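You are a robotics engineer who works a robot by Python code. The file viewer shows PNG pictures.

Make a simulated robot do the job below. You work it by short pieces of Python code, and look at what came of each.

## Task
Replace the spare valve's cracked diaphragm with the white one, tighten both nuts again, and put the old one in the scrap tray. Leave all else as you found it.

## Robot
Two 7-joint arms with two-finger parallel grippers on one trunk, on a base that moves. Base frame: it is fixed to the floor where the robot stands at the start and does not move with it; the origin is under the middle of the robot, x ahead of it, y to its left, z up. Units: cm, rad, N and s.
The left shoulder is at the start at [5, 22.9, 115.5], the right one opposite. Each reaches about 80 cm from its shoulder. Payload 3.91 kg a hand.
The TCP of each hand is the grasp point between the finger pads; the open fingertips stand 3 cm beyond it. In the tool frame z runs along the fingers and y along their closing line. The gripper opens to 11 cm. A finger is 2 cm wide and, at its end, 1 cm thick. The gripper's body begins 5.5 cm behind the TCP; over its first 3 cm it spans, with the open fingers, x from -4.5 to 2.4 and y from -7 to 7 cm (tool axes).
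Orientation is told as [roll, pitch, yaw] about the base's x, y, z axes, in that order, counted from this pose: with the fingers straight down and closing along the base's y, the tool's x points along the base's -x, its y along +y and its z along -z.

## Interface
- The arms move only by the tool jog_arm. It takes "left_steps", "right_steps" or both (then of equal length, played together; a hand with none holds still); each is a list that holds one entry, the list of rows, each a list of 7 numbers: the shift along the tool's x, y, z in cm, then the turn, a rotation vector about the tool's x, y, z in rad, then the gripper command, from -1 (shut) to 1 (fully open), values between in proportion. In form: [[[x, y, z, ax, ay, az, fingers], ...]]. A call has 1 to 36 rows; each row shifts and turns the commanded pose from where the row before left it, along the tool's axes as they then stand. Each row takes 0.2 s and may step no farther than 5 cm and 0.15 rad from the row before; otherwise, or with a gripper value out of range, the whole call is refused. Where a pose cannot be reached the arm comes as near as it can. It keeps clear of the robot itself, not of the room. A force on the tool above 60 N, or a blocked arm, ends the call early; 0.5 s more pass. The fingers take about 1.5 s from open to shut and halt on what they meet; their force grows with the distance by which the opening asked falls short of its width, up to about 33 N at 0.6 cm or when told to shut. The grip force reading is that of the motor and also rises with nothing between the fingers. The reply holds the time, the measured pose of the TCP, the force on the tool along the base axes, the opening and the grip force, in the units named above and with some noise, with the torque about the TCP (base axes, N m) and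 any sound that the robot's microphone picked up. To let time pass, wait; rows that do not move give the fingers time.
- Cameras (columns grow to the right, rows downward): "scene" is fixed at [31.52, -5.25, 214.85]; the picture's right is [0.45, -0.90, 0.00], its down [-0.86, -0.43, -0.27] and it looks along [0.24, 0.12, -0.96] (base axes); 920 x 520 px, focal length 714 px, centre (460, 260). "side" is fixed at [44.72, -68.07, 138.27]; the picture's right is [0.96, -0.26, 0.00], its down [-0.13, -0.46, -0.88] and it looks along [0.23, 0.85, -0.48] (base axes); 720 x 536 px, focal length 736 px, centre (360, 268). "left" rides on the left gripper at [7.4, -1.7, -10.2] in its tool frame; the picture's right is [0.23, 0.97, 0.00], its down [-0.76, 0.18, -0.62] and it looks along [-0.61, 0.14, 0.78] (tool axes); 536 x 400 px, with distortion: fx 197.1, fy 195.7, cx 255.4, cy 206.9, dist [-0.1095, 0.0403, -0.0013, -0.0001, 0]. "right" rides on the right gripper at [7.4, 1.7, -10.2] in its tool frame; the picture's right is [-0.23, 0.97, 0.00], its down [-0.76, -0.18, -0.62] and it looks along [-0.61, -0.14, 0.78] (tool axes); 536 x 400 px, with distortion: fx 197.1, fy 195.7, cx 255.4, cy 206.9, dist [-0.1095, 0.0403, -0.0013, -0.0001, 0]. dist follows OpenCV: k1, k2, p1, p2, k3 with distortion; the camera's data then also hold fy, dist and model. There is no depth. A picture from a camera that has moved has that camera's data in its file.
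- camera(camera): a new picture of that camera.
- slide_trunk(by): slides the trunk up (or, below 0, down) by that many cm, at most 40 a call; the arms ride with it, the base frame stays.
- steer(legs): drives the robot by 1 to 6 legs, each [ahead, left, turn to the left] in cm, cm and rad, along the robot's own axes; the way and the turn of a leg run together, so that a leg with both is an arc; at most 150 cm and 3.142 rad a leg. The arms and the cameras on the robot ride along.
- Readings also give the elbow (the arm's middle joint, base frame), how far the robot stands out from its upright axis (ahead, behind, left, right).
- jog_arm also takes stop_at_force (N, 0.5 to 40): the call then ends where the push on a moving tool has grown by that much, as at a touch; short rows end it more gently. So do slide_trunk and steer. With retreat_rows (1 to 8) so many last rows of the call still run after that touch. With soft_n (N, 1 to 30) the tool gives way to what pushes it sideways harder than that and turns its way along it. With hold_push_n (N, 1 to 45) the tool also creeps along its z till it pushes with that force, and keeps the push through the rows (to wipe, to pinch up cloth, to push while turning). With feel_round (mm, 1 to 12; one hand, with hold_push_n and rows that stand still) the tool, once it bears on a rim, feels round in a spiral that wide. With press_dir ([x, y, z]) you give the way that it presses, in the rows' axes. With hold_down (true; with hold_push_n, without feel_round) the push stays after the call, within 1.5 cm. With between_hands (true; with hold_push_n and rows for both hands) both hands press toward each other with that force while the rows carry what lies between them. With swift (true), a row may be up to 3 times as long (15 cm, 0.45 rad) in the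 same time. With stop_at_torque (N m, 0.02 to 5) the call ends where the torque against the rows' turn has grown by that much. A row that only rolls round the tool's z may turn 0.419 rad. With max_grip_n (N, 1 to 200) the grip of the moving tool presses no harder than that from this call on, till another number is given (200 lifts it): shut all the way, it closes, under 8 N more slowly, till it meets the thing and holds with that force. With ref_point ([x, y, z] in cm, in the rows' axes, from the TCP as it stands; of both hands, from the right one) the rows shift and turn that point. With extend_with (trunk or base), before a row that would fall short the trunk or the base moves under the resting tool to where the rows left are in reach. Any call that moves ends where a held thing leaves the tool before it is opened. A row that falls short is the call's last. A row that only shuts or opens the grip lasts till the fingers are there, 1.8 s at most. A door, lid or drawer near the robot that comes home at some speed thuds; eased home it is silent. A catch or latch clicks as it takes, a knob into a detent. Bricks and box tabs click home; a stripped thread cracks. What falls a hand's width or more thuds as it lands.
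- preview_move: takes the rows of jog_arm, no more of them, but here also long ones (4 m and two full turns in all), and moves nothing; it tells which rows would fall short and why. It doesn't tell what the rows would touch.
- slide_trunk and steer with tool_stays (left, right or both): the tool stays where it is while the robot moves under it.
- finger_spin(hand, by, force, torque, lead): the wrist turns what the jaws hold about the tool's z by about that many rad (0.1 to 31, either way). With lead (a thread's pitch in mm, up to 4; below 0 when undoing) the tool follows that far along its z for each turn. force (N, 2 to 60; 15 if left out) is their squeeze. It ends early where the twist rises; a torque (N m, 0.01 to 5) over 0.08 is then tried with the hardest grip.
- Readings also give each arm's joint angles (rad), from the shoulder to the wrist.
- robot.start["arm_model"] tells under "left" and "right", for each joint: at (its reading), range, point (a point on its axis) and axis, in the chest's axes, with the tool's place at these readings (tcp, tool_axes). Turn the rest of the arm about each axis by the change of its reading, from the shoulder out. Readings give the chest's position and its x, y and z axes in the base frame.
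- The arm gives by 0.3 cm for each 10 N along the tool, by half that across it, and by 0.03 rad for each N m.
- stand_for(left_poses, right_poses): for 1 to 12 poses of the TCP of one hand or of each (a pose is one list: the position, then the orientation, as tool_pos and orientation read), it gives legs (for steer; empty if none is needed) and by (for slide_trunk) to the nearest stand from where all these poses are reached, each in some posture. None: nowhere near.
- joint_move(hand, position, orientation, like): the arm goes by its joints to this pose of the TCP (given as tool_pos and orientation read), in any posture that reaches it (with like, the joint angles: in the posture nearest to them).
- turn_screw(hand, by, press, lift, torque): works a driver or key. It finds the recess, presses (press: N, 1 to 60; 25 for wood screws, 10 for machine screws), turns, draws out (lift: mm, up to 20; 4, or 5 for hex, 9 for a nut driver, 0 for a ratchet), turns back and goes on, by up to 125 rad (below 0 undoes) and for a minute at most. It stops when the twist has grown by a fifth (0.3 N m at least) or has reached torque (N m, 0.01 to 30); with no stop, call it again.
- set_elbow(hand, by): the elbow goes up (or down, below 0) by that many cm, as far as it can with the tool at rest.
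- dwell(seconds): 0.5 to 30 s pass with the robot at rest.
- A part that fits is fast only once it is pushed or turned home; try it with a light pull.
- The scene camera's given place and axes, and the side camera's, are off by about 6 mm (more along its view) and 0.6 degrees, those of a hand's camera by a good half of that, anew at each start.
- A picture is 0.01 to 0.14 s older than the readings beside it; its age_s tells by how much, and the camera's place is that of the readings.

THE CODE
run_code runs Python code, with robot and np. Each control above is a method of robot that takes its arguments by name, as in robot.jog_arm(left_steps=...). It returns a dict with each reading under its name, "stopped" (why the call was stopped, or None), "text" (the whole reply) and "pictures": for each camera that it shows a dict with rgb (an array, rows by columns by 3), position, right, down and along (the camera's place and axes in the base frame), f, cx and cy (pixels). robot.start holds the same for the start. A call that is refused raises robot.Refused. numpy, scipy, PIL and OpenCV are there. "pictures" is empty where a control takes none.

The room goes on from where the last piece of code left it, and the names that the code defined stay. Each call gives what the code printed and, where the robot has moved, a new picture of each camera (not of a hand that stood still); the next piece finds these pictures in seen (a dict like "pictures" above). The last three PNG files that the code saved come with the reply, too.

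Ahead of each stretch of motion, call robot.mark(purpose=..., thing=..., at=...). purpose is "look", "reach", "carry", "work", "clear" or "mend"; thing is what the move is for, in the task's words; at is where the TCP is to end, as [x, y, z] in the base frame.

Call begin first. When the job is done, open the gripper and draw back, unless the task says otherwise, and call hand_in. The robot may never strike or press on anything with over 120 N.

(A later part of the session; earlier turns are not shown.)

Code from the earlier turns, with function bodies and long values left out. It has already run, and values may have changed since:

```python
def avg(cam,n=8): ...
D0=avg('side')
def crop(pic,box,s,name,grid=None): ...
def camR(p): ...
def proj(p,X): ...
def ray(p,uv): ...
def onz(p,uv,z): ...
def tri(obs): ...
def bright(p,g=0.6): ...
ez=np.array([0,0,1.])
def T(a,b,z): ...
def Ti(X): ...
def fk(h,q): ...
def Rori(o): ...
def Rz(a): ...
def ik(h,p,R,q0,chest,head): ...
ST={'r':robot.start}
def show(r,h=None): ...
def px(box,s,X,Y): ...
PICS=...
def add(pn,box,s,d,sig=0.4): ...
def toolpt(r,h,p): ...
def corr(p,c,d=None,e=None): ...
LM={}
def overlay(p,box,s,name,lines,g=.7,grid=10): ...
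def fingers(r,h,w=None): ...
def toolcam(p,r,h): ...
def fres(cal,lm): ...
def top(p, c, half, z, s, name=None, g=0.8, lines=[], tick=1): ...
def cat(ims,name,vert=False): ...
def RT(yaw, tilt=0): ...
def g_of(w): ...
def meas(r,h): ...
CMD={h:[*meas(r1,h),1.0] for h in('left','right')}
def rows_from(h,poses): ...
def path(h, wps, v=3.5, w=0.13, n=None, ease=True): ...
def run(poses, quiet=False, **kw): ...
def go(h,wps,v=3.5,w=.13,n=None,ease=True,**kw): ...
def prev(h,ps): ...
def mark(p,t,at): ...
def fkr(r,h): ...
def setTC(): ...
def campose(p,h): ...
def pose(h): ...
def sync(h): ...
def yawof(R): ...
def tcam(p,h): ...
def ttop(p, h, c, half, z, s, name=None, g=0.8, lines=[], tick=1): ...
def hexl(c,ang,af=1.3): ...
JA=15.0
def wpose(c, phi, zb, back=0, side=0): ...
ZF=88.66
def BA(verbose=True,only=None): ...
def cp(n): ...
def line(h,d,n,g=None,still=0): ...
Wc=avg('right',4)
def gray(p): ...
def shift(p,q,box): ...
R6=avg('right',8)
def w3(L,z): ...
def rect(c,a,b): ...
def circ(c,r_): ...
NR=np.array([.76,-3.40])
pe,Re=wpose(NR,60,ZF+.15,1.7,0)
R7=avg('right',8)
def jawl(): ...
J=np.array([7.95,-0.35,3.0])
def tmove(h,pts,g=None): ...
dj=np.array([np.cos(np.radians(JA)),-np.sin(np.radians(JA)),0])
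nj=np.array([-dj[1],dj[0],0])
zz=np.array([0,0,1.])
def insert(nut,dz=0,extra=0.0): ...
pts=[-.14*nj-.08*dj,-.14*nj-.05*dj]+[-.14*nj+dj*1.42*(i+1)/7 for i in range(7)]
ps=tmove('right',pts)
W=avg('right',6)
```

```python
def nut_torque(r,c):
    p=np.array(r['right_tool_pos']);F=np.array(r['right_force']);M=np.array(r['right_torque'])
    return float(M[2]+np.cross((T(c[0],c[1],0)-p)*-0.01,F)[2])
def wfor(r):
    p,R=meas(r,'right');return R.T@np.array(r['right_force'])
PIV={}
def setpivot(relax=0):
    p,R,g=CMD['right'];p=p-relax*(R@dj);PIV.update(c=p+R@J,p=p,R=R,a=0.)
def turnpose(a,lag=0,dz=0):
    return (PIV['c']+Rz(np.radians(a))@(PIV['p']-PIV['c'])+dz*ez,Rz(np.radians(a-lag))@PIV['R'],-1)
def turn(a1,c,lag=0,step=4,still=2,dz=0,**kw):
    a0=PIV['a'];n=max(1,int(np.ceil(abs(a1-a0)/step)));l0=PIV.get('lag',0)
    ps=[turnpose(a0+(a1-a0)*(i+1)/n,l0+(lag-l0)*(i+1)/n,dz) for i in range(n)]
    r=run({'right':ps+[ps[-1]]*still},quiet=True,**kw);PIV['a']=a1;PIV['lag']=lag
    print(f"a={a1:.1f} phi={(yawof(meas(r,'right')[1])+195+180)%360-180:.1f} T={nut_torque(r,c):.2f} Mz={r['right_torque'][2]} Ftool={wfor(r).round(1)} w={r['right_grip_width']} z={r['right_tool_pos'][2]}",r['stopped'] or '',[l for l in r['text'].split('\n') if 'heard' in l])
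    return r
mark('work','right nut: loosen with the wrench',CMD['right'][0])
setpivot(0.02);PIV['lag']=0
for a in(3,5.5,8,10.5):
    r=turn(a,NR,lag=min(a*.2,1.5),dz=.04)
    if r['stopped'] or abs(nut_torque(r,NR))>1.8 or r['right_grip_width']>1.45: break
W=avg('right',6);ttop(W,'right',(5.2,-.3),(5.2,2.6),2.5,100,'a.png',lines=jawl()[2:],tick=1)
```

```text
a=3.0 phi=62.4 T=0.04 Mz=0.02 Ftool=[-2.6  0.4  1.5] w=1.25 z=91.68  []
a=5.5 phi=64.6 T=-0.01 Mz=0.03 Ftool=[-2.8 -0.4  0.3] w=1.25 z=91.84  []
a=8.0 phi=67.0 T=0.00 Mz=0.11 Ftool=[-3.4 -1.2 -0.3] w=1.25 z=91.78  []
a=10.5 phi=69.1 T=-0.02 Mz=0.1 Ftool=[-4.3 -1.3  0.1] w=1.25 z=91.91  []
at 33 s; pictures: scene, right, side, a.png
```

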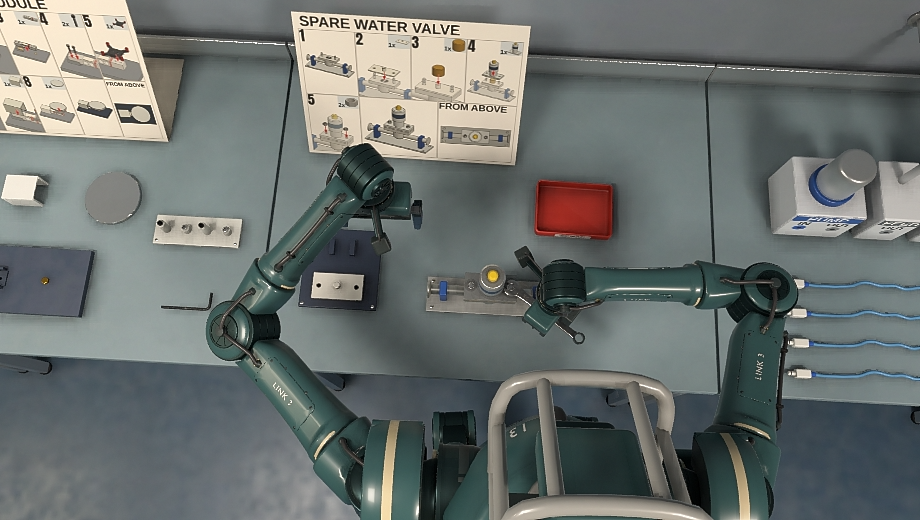

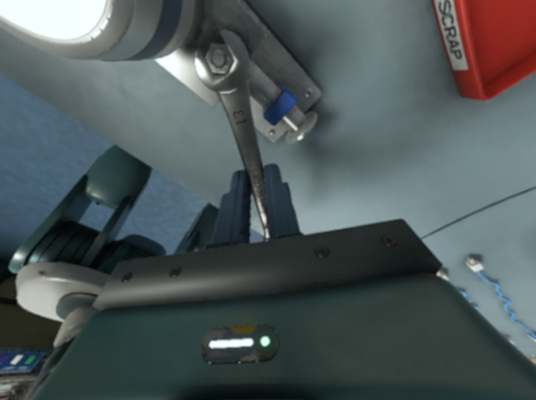

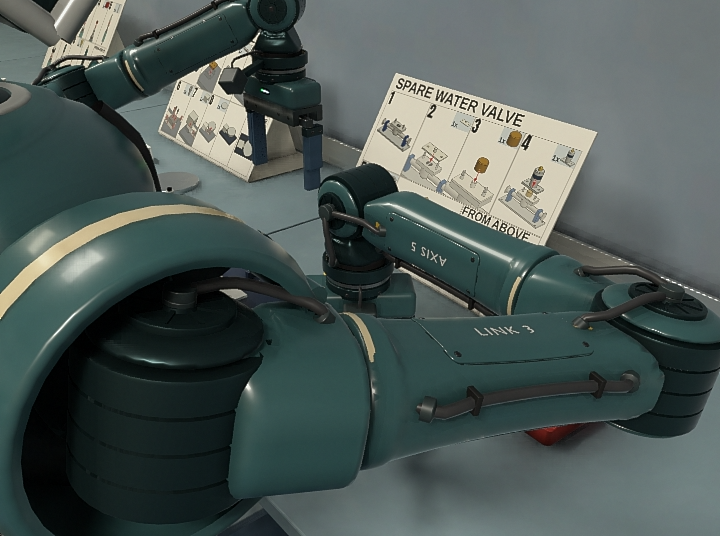

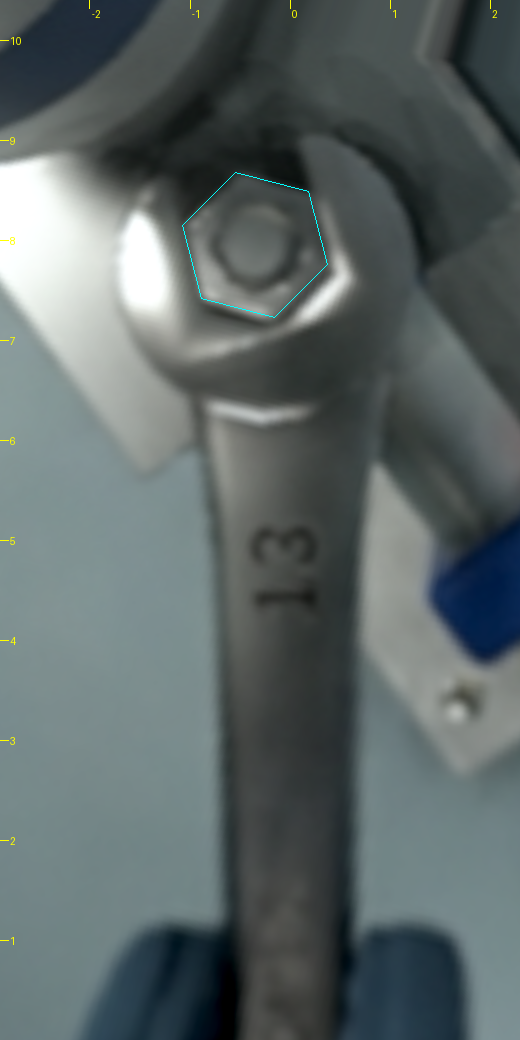

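```python
cat([ttop(W,'right',(8.0,-.3),(1.6,1.8),2.5,220,tick=.5,g=.7),top(corr(W,'right'),(.8,-3.5),(1.6,1.8),ZF+.65,220,g=.7)],'a.png')
```

```text
at 33 s; pictures: a.png
```

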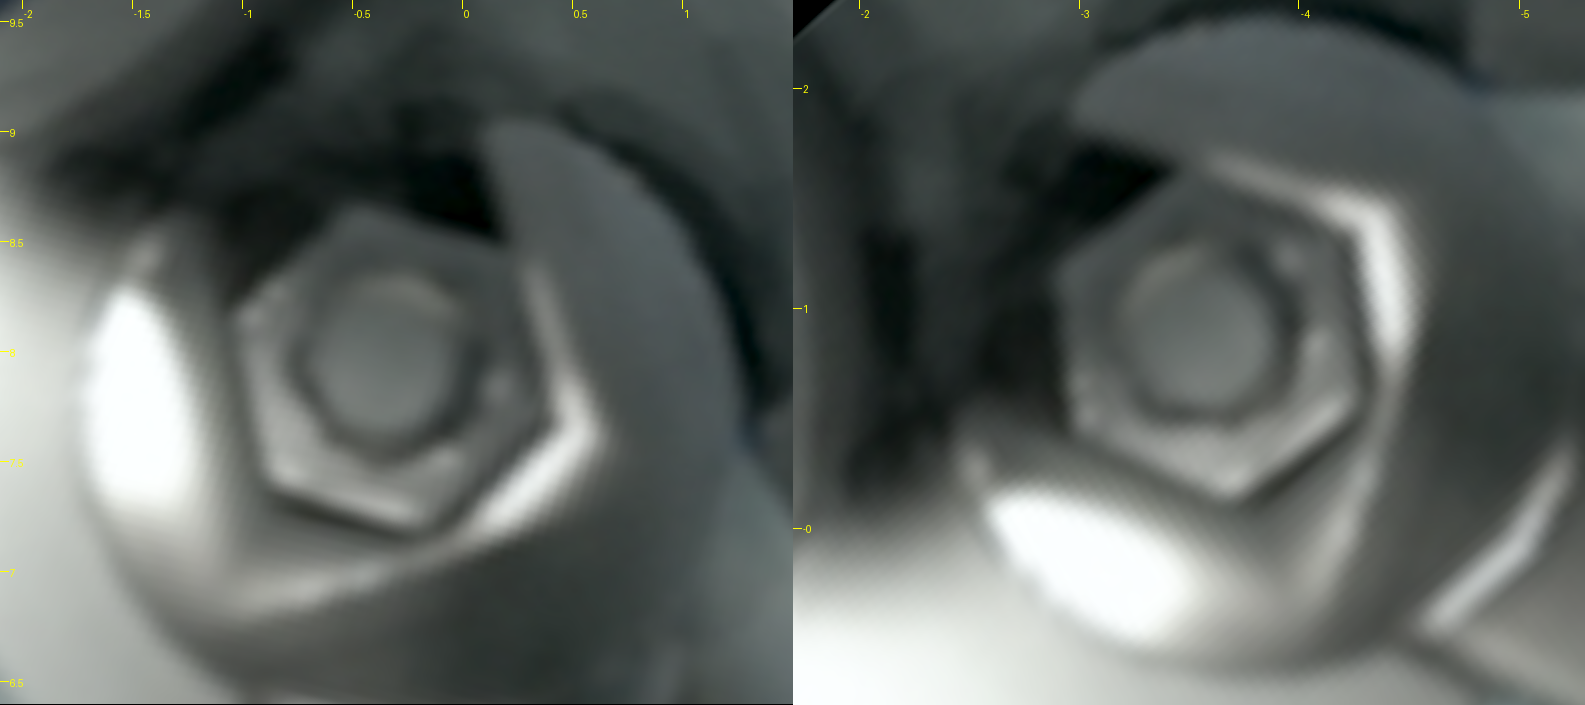

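```python
for a in(15,20,26):
    r=turn(a,NR,lag=1.2,dz=-.04)
    if r['stopped'] or abs(nut_torque(r,NR))>1.8 or r['right_grip_width']>1.45: break
W=avg('right',6)
cat([ttop(W,'right',(8.0,-.3),(1.6,1.8),2.5,220,tick=.5,g=.7),top(corr(W,'right'),(.8,-3.5),(1.6,1.8),ZF+.65,220,g=.7)],'a.png')
```

```text
a=15.0 phi=73.6 T=-0.06 Mz=0.1 Ftool=[-3.5 -1.8 -0.9] w=1.25 z=91.63  []
a=20.0 phi=79.0 T=0.05 Mz=0.07 Ftool=[-5.7 -0.1 -1.5] w=1.25 z=91.76  []
a=26.0 phi=85.0 T=-0.03 Mz=0.19 Ftool=[-6.1 -2.5 -0.4] w=1.27 z=91.72  []
at 36 s; pictures: scene, right, side, a.png
```

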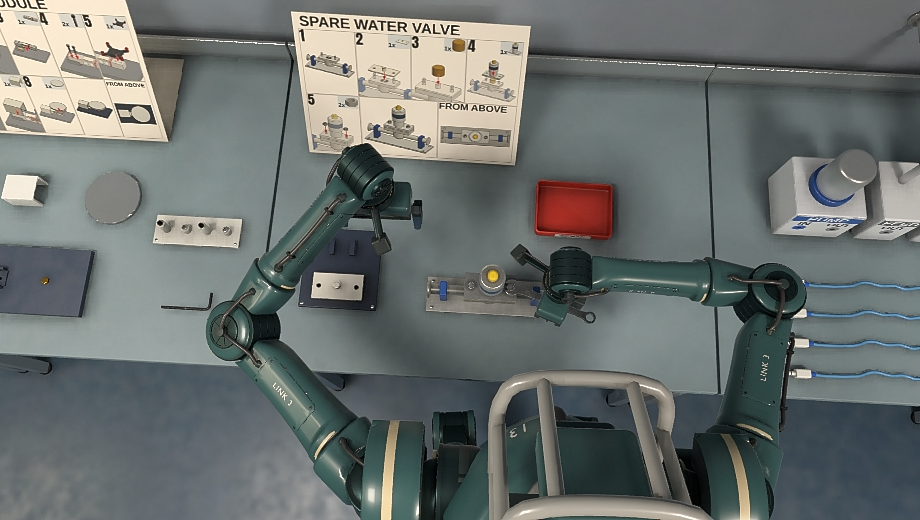

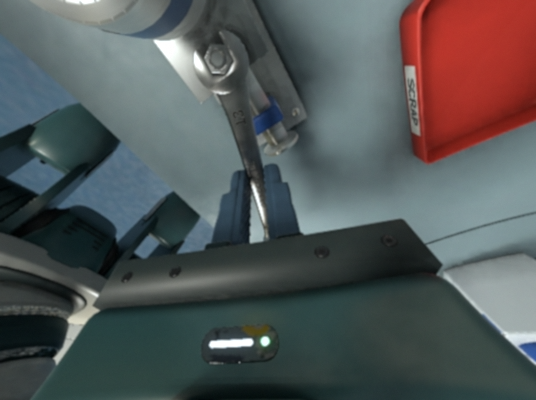

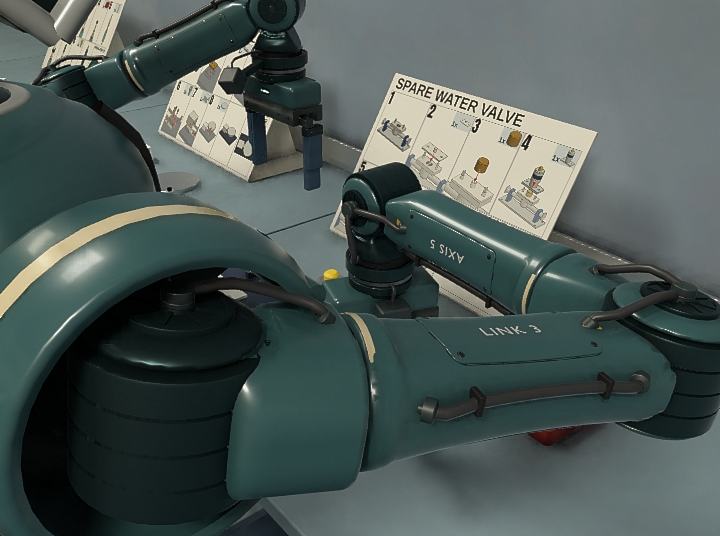

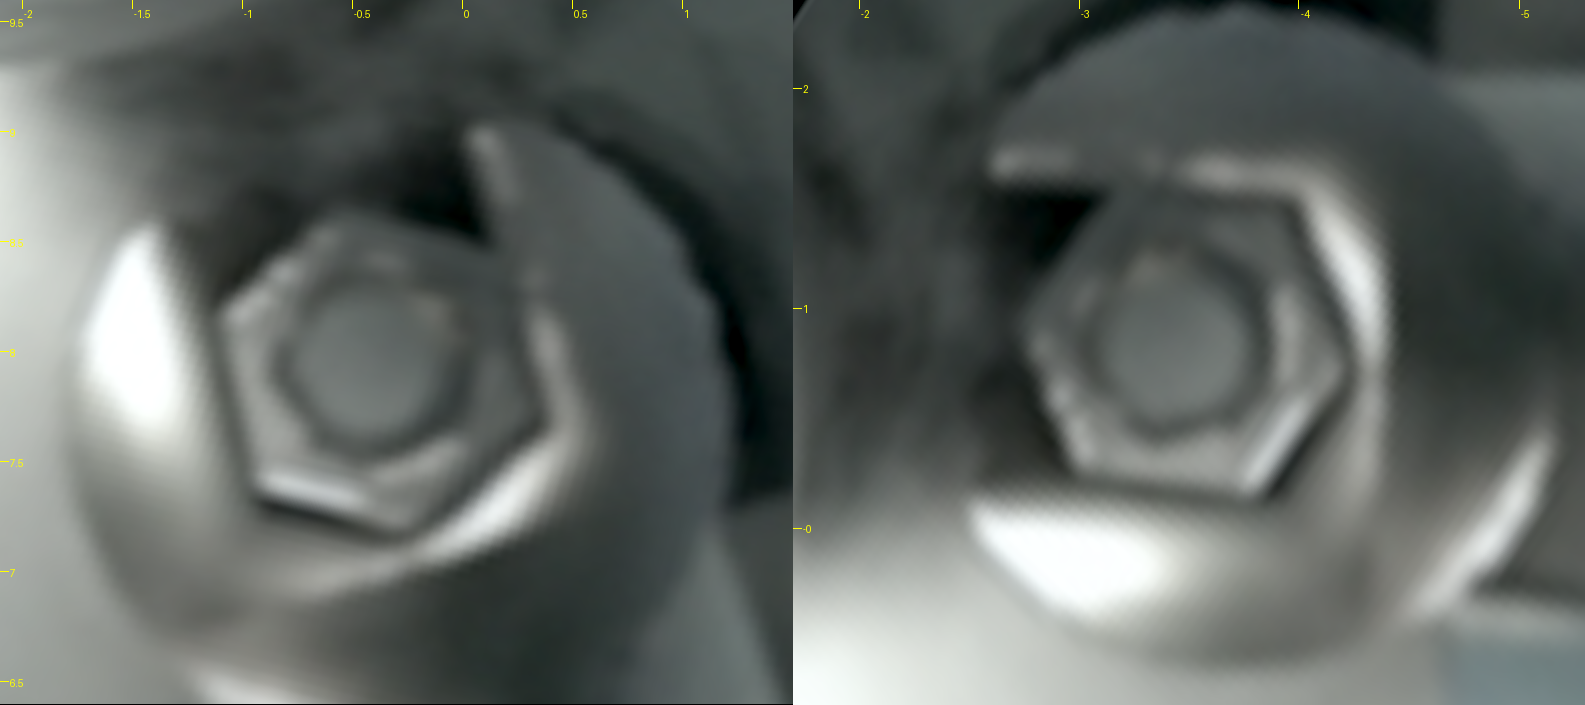

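```python
# gripper body's rear box, for clearance over the bonnet
q=corr(D0,'side');p_,R_=meas(robot.start,'left');v=R_.T@ray(q,(207.1,111.4));o=R_.T@(q['position']-p_)
for y in(-2,-3,-4): print('box corner',o+v*(y-o[1])/v[1])
NL=np.array([.77,3.70]);ZF=88.6
def npose(side,psi,zt,c=None,out=0,lat=0):
    # fingertip edge at the nut's centre, at height zt; side=+1 left nut, -1 right nut
    c=(NL if side>0 else NR) if c is None else c
    R=RT(-90+psi,-5*side);R0=RT(-90+psi)
    return T(c[0],c[1],zt)+R0@np.array([out*side,lat,0])-R@np.array([-.42*side,0,3.0]),R
mark('clear','wrench off the right nut',T(-5.6,-22.5,91))
ps=tmove('right',[-.7*dj,-1.6*dj,-2.6*dj-.2*zz])
c0=list(CMD['right']);CMD['right']=list(ps[-1])
ps2=path('right',[(T(-3.5,-18,92.3),RT(-140),-1),(T(-5.6,-22.5,91),RT(-200),-1)],v=2,w=.11)
CMD['right']=c0
prev('right',ps+ps2)
pl=path('left',[(T(1.5,10,99),RT(-85,-4),g_of(3)),(*npose(1,-30,ZF+.9,out=1.3),g_of(2.4))],v=3,w=.14)
prev('left',pl);print(len(ps+ps2),len(pl))
```

```text
box corner [-4.354 -2.    -6.072]
box corner [-4.287 -3.    -6.367]
box corner [-4.221 -4.    -6.662]
every row is in reach
every row is in reach
19 17
at 36 s; pictures: scene, side
```

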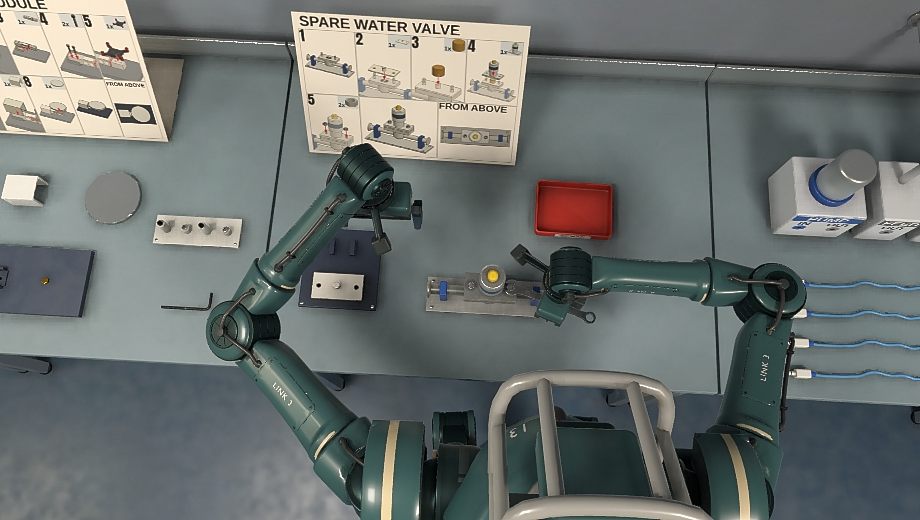

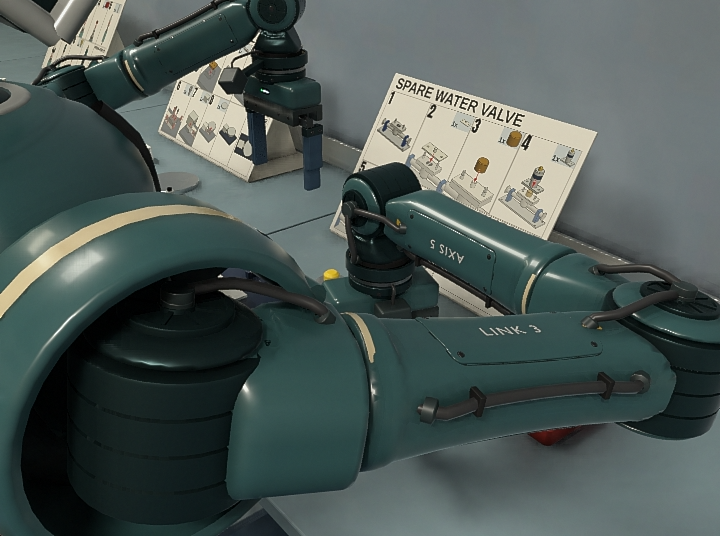

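```python
mark('reach','left nut (wrench drawn back to wait)',npose(1,-30,ZF+.25)[0])
pl=path('left',[(T(1.5,10,99),RT(-85,-4),g_of(3)),(*npose(1,-30,ZF+.9,out=1.3),g_of(2.4))],v=3,w=.14,n=19)
r=run({'right':ps+ps2,'left':pl});print(Ti(pose('left')[0]),Ti(pose('right')[0]))
L2=avg('left',8);PICS['L2']=(L2,'left');R8=avg('right',6);PICS['R8']=(R8,'right')
overlay(corr(L2,'left'),(170,90,350,260),7,'a.png',[w3(hexl(NL,0),ZF+.68),w3(rect((.78,.13),2.5,4.8),ZF+.05)])
overlay(corr(R8,'right'),(0,150,170,290),7,'b.png',[w3(hexl(NR,24),ZF+.68),w3(rect((.78,.13),2.5,4.8),ZF+.05)])
print(shift(Wc,R8,(230,105,250,128)))
```

```text
t=40.0 stopped=None
 left: T[ 1.896  5.565 92.29 ] rpy -0.005 -0.086 yawT -120.3 F[0.6, -0.1, 0.5] M[0.02, -0.01, -0.01] w=2.4 gf=0.0 q=[1.251, 0.716, -1.33, 1.953, 1.428, -1.635, -0.92]
 right: T[ -5.627 -22.47   91.01 ] rpy -0.003 -0.001 yawT -200.0 F[-0.2, -0.6, -0.5] M[-0.01, -0.04, 0.0] w=1.27 gf=19.4 q=[1.265, 0.81, -1.459, 2.283, -1.803, 1.62, 1.827]
  err right [-0.027  0.03   0.01 ] [0.003 0.001 0.001]
  err left [ 0.137  0.151 -0.162] [ 0.002  0.005 -0.005]
   ["left joints allow a turn about the tool's z of: [2.094, -4.014]", "right joints allow a turn about the tool's z of: [1.222, -4.887]"]
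[ 1.804  5.497 92.38 ] [ -5.723 -22.605  91.077]
[-0.57 -1.32  0.59]
at 40 s; pictures: scene, right, left, side, a.png, b.png
```

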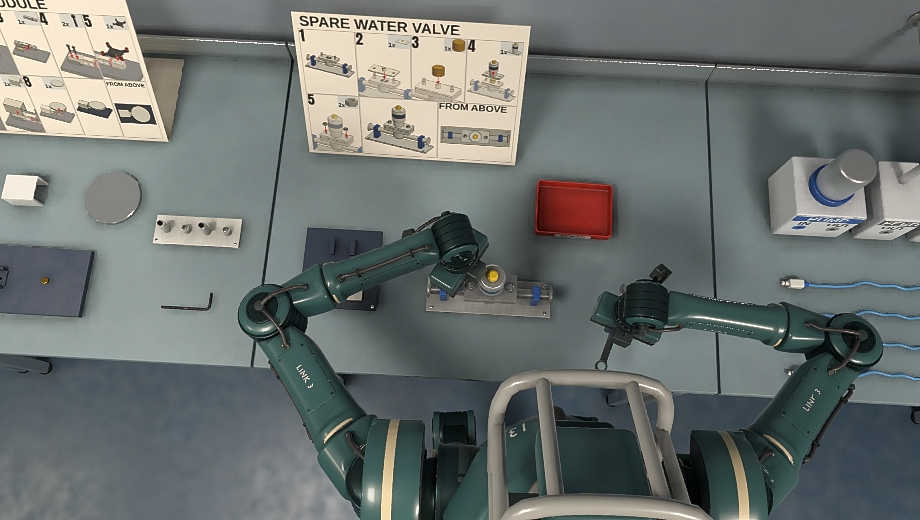

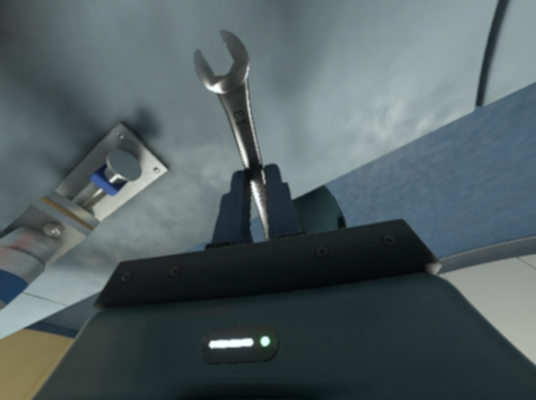

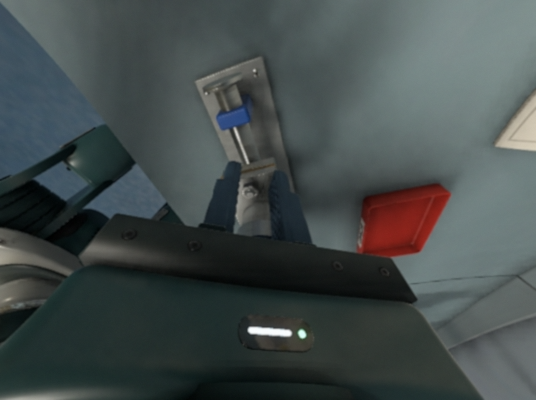

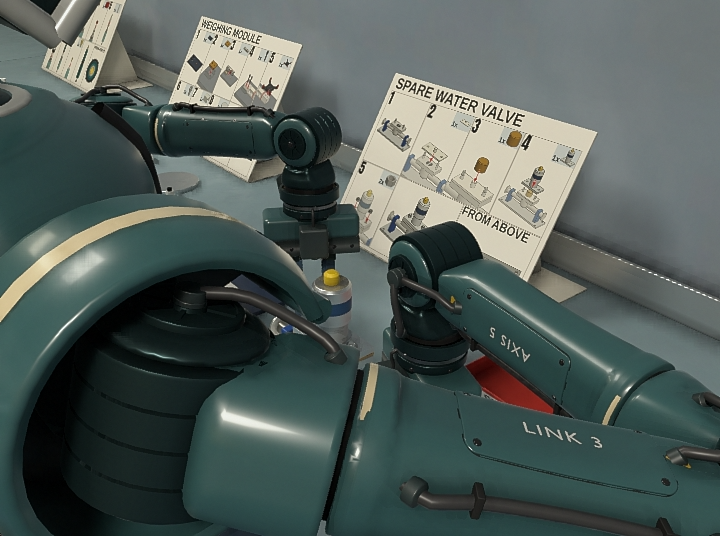

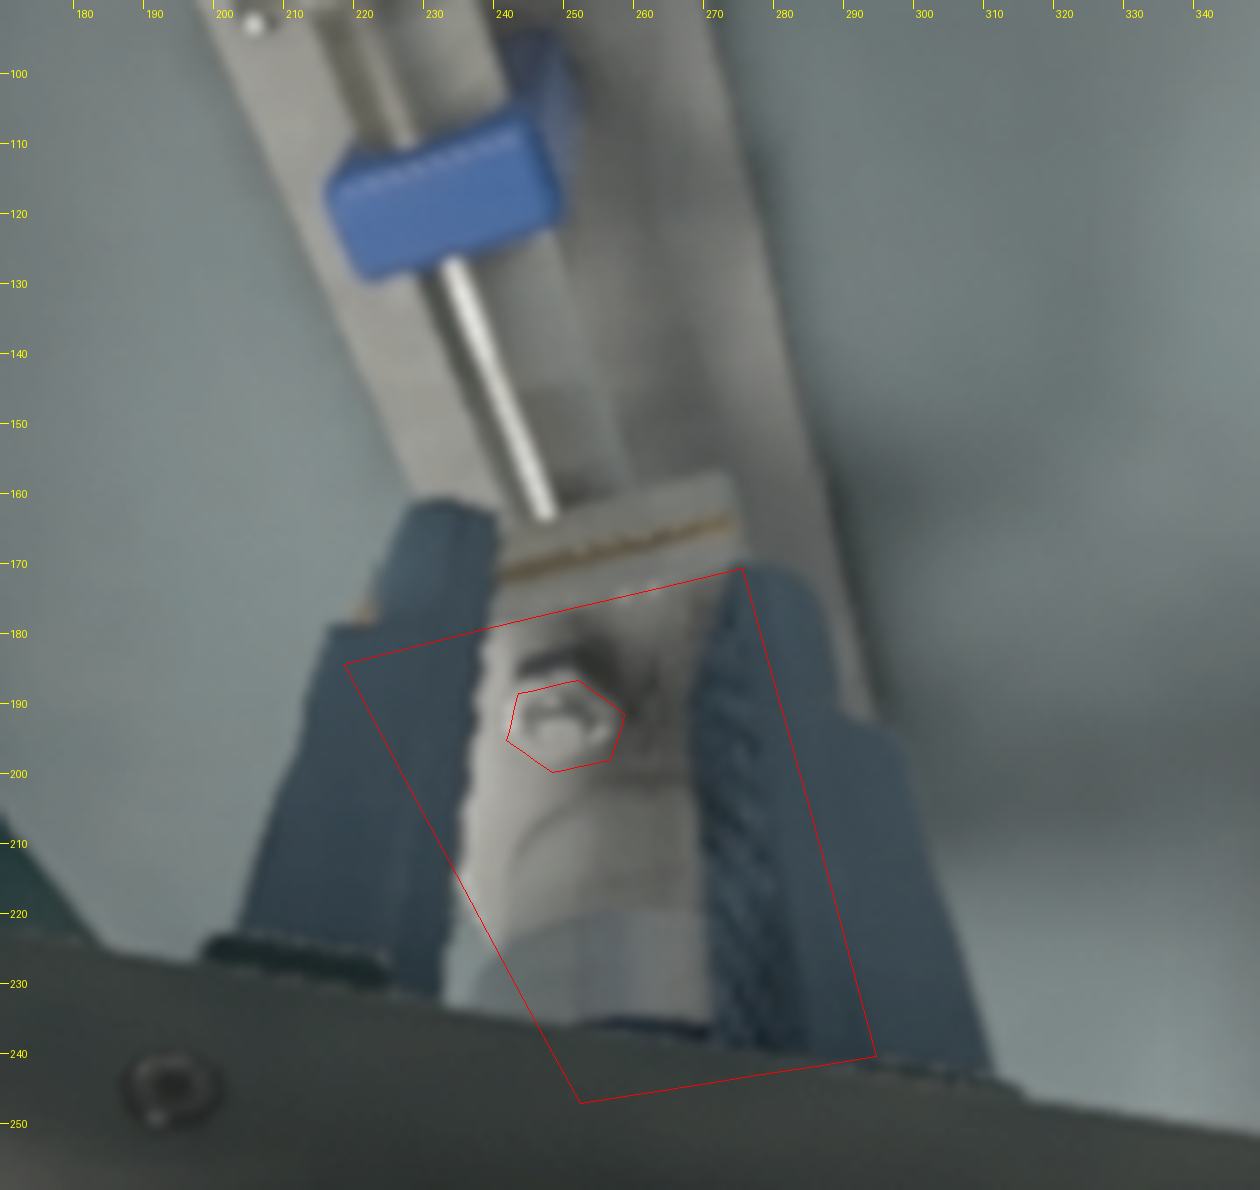

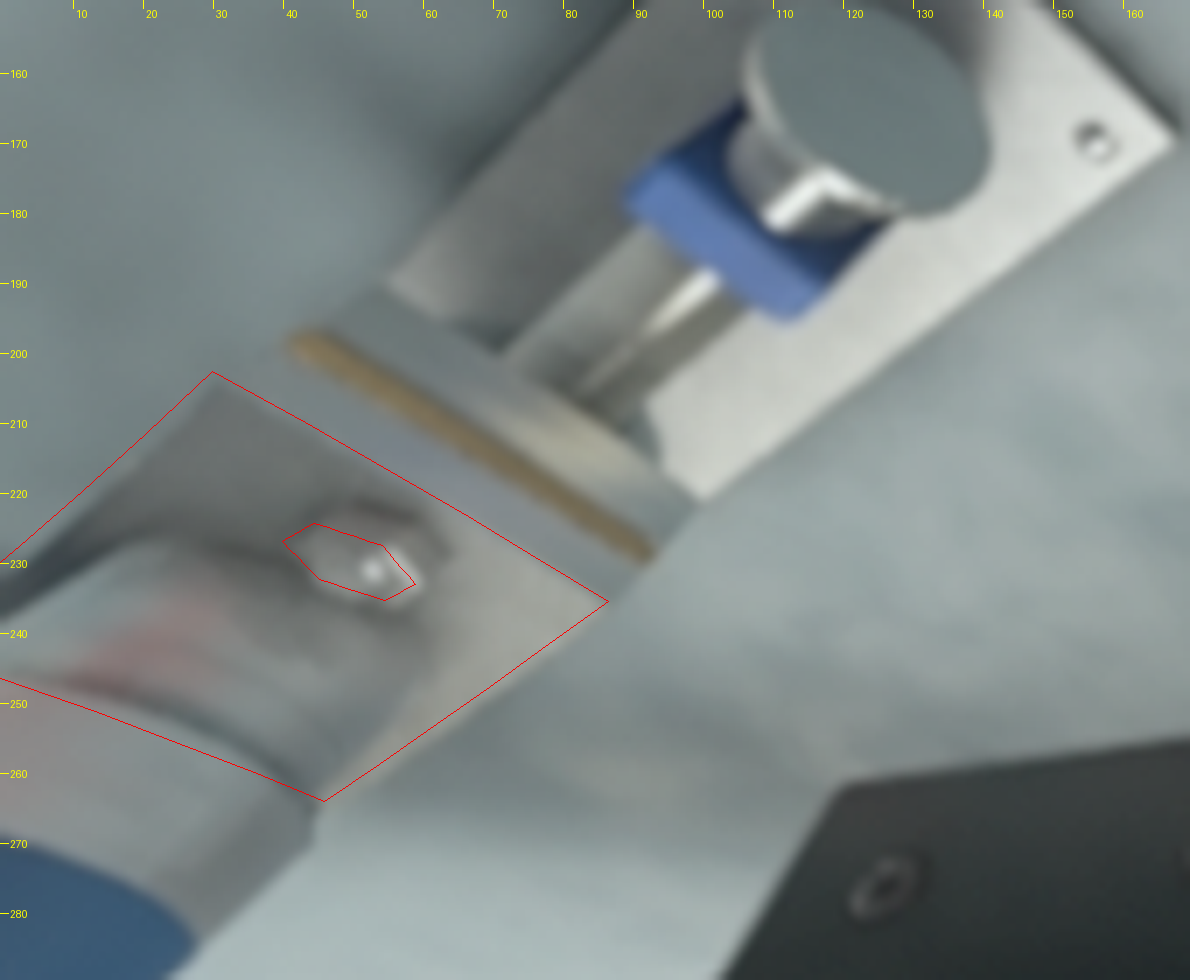

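```python
overlay(corr(L2,'left'),(185,45,285,135),10,'a.png',[[LM[k]] for k in('bNL','bFL','hNL','hFL')])
cat([ttop(W_,'right',(3.5,0),(6.5,2.2),2.5,80) for W_ in(Wc,R6,W,R8)],'b.png')
overlay(corr(R8,'right'),(95,110,180,190),11,'c.png',[[LM[k]] for k in('bNR','bFR','hNR','hFR')])
```

```text
at 40 s; pictures: a.png, b.png, c.png
```

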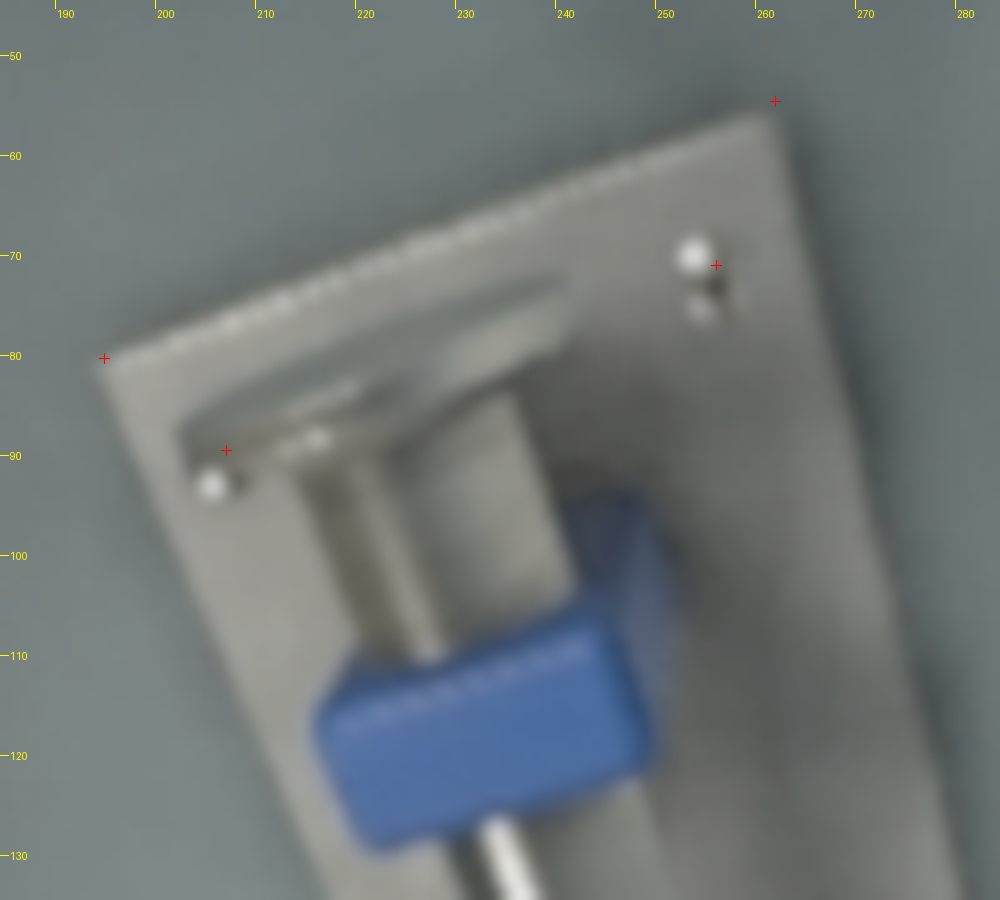

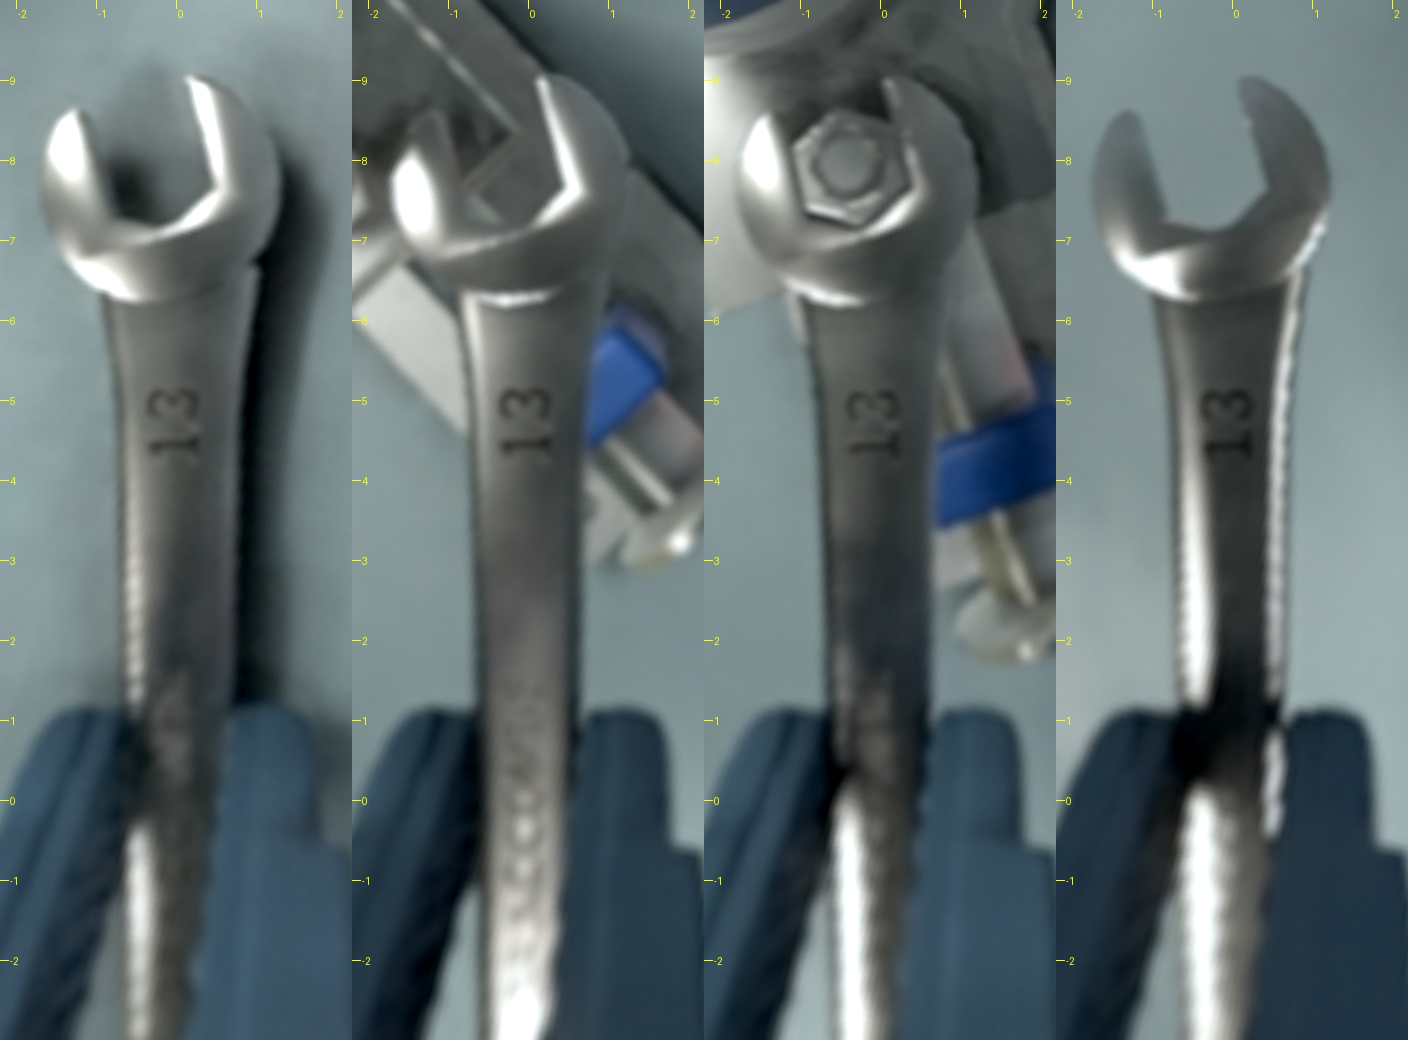

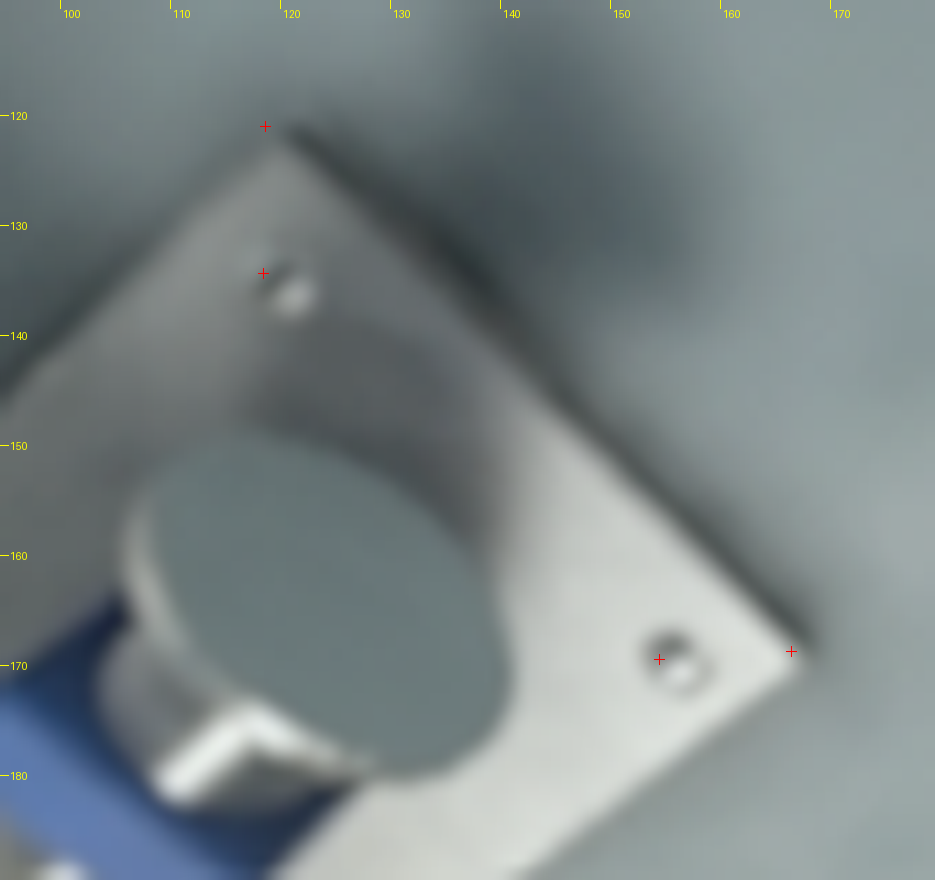

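```python
add('L2',(185,45),10,dict(bNL=(95,365),bFL=(772,110),hFL=(705,283)),.5);add('L2',(170,90),7,dict(sL=(558,728)),.5)
add('R8',(95,110),11,dict(bFR=(283,138),bNR=(808,668),hNR=(677,664),hFR=(283,287)),.5)
add('R8',(0,150),7,dict(sR=(345,572),fNR=(608,603),fFR=(218,370)),.9)
src_noise=np.array([.09]*3+[.0015]*3)
E=BA(only=('f','s','y','b'))
def truepose(n):
    p,c=PICS[n];return campose(corr(p,c,np.zeros(6),ST['E'][n]),c)
a,R=truepose('L2');print(Ti(a),'cmd',Ti(CMD['left'][0]),'stud in tool',R.T@(LM['sL']-a))
```

```text
scene [-0.359 -0.651 -0.062 -0.001  0.001 -0.007] +- [0.373 0.416 0.231 0.003 0.003 0.002]
side [-0.108  0.143  0.248 -0.002  0.008 -0.002] +- [0.147 0.127 0.112 0.002 0.002 0.002]
left [ 0.061  0.065 -0.357  0.001 -0.002 -0.003] +- [0.051 0.057 0.083 0.003 0.002 0.002]
right [-0.129  0.014 -0.146 -0.     0.003 -0.005] +- [0.043 0.051 0.07  0.003 0.002 0.002]
bFL [ 4.197 12.139 80.245] [0.067 0.063 0.325]
bFR [  4.223 -11.702  80.401] [0.049 0.065 0.106]
bNL [-2.673 12.115 80.464] [0.052 0.058 0.083]
bNR [ -2.624 -11.778  80.492] [0.047 0.055 0.09 ]
fFR [ 3.29  -4.645 88.589] [0.048 0.062 0.084]
fNL [-1.746  4.841 88.701] [0.057 0.096 0.099]
fNR [-1.677 -4.704 88.687] [0.045 0.059 0.076]
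sL [ 0.725  3.681 89.246] [0.056 0.074 0.136]
sR [ 0.764 -3.372 89.409] [0.043 0.062 0.077]
yel [ 0.718  0.183 97.316] [0.048 0.065 0.074]
rms 0.39015829859226675 [('D0', 'k4', array([ 0.9, -0. ])), ('L0', 'yel', array([-0.3,  1. ])), ('R1', 'wj2', array([0.5, 1.4])), ('D1', 'k5', array([-1. , -0.1]))]
[ 1.847  5.507 92.393] cmd [ 1.76   5.415 92.452] stud in tool [-1.867 -0.042  3.318]
at 40 s; pictures: none, as the robot has not moved
```

```python
NL=np.array([.72,3.66]);ZF=88.63
ps=path('left',[(*npose(1,-31,ZF+.45,out=.5),g_of(2.2)),(*npose(1,-31,ZF+.27),g_of(2.2))],v=.6)
r=run({'left':ps+[ps[-1]]*2},stop_at_force=5)
if not r['stopped']:
    r=run({'left':line('left',(0,0,0),1,g_of(.85),3)})
La=avg('left',6);crop(bright(La,.6),(215,145,295,235),12,'a.png',10)
```

```text
t=41.4 stopped=None
 left: T[ 1.219  4.409 91.77 ] rpy -0.001 -0.087 yawT -120.9 F[-0.3, -0.2, -0.8] M[-0.03, 0.04, 0.01] w=2.19 gf=0.0 q=[1.243, 0.689, -1.34, 1.967, 1.412, -1.63, -0.892]
  err left [ 0.149  0.167 -0.082] [0.    0.001 0.002]
   ["left joints allow a turn about the tool's z of: [2.094, -4.014]"]
t=42.6 stopped=None
 left: T[ 1.178  4.439 91.77 ] rpy -0.002 -0.085 yawT -120.7 F[-0.2, -0.1, -0.3] M[0.0, -0.03, 0.03] w=1.24 gf=18.2 q=[1.241, 0.689, -1.34, 1.969, 1.412, -1.63, -0.89]
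  err left [ 0.107  0.196 -0.082] [0.003 0.002 0.005]
   ["left joints allow a turn about the tool's z of: [2.094, -4.014]"]
at 43 s; pictures: scene, left, side, a.png
```

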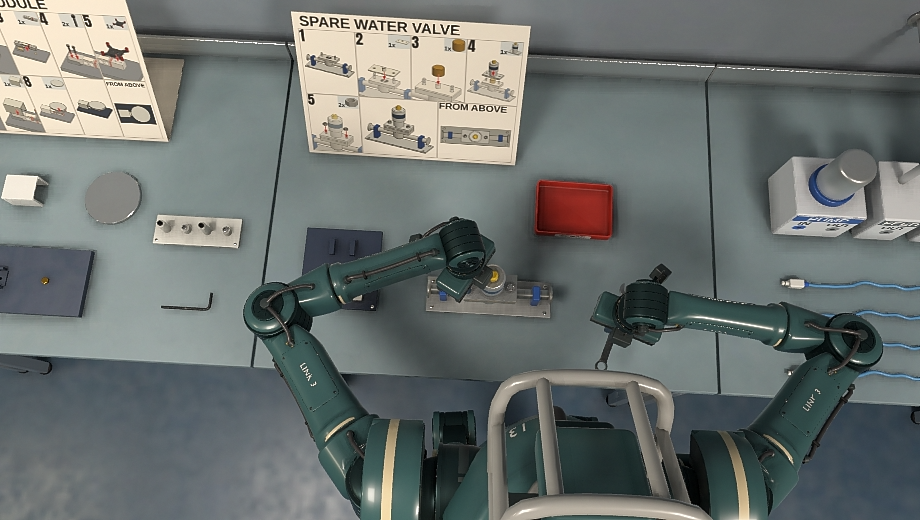

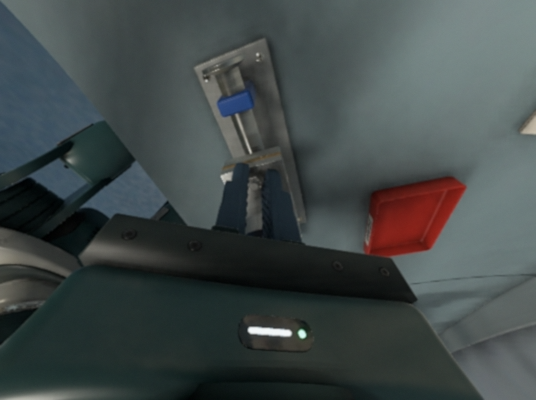

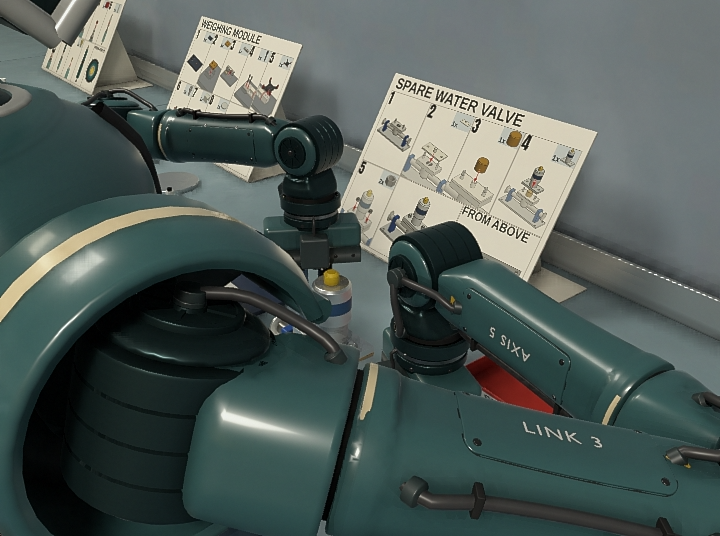

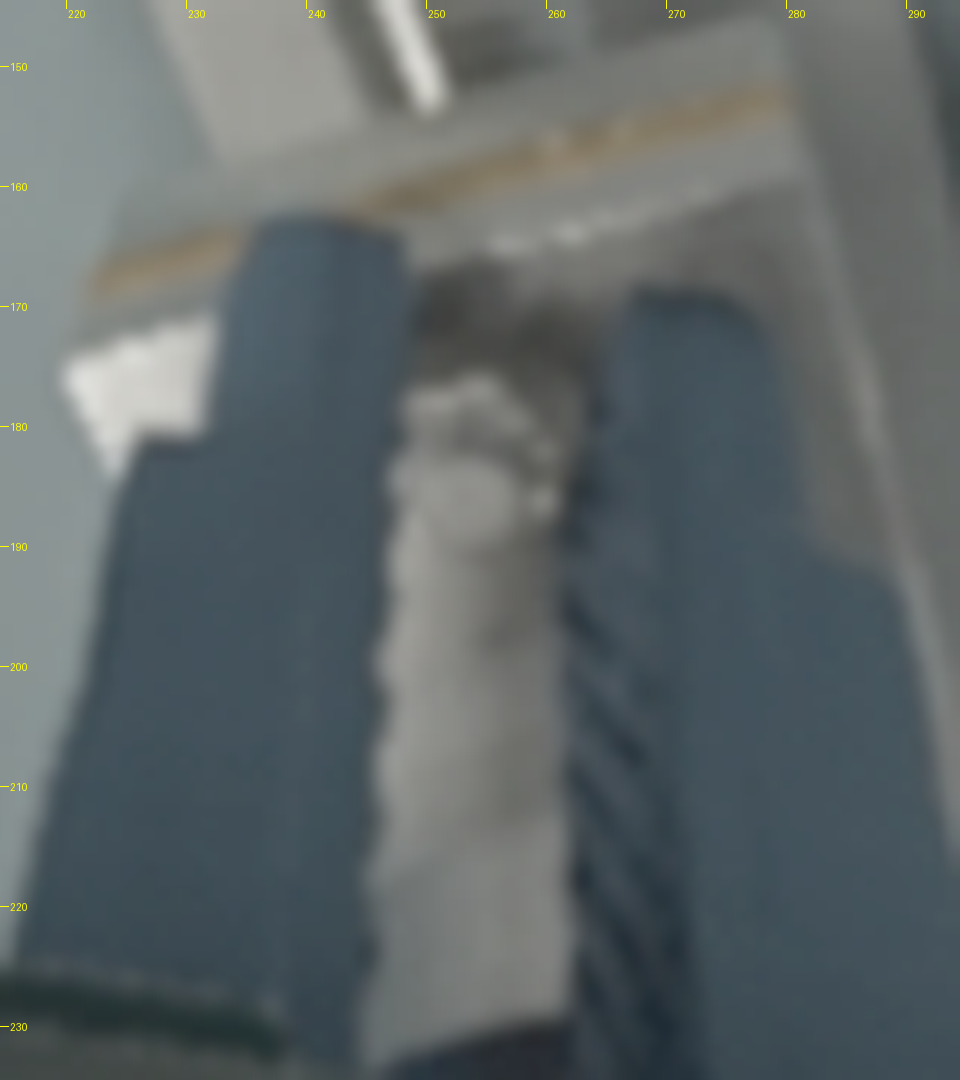

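```python
def in_tool(p,h,uv,zw,r):
    q=tcam(p,h);v=ray(q,uv);a,R=meas(r,h);o=a+R@q['position'];t=(zw-o[2])/(R@v)[2];return q['position']+t*v
print(in_tool(La,'left',(253.3,186.3),89.35,ST['r']))
CL=NL-np.array([.11,.18])
def about(h,c,a,dz=0,g=None):
    p,R,g0=CMD[h];c=T(c[0],c[1],0);Q=Rz(np.radians(a));return (c+Q@(p-c)+dz*ez,Q@R,g0 if g is None else g)
mark('work','left nut: undo with the fingers',CMD['left'][0])
ps=[about('left',CL,a) for a in(.6,1.2,1.8,2.6,3.6,5,7,10)]
r=run({'left':ps},stop_at_torque=.12)
```

```text
[-0.54   0.01   2.475]
t=44.0 stopped=stopped in row 5 (left hand): the torque grew by the amount asked; the commanded pose is now the measured one
 left: T[ 1.136  4.369 91.8  ] rpy -0.002 -0.088 yawT -119.0 F[-1.1, 0.1, 0.5] M[-0.01, 0.07, 0.0] w=1.23 gf=17.5 q=[1.237, 0.693, -1.337, 1.972, 1.41, -1.628, -0.857]
  err left [ 0.206  0.058 -0.052] [-0.001  0.002 -0.14 ]
   ["left joints allow a turn about the tool's z of: [2.094, -3.84]", 'stopped in row 5 (left hand): the torque grew by the amount asked; the commanded pose is now the measured one']
at 44 s; pictures: scene, side
```

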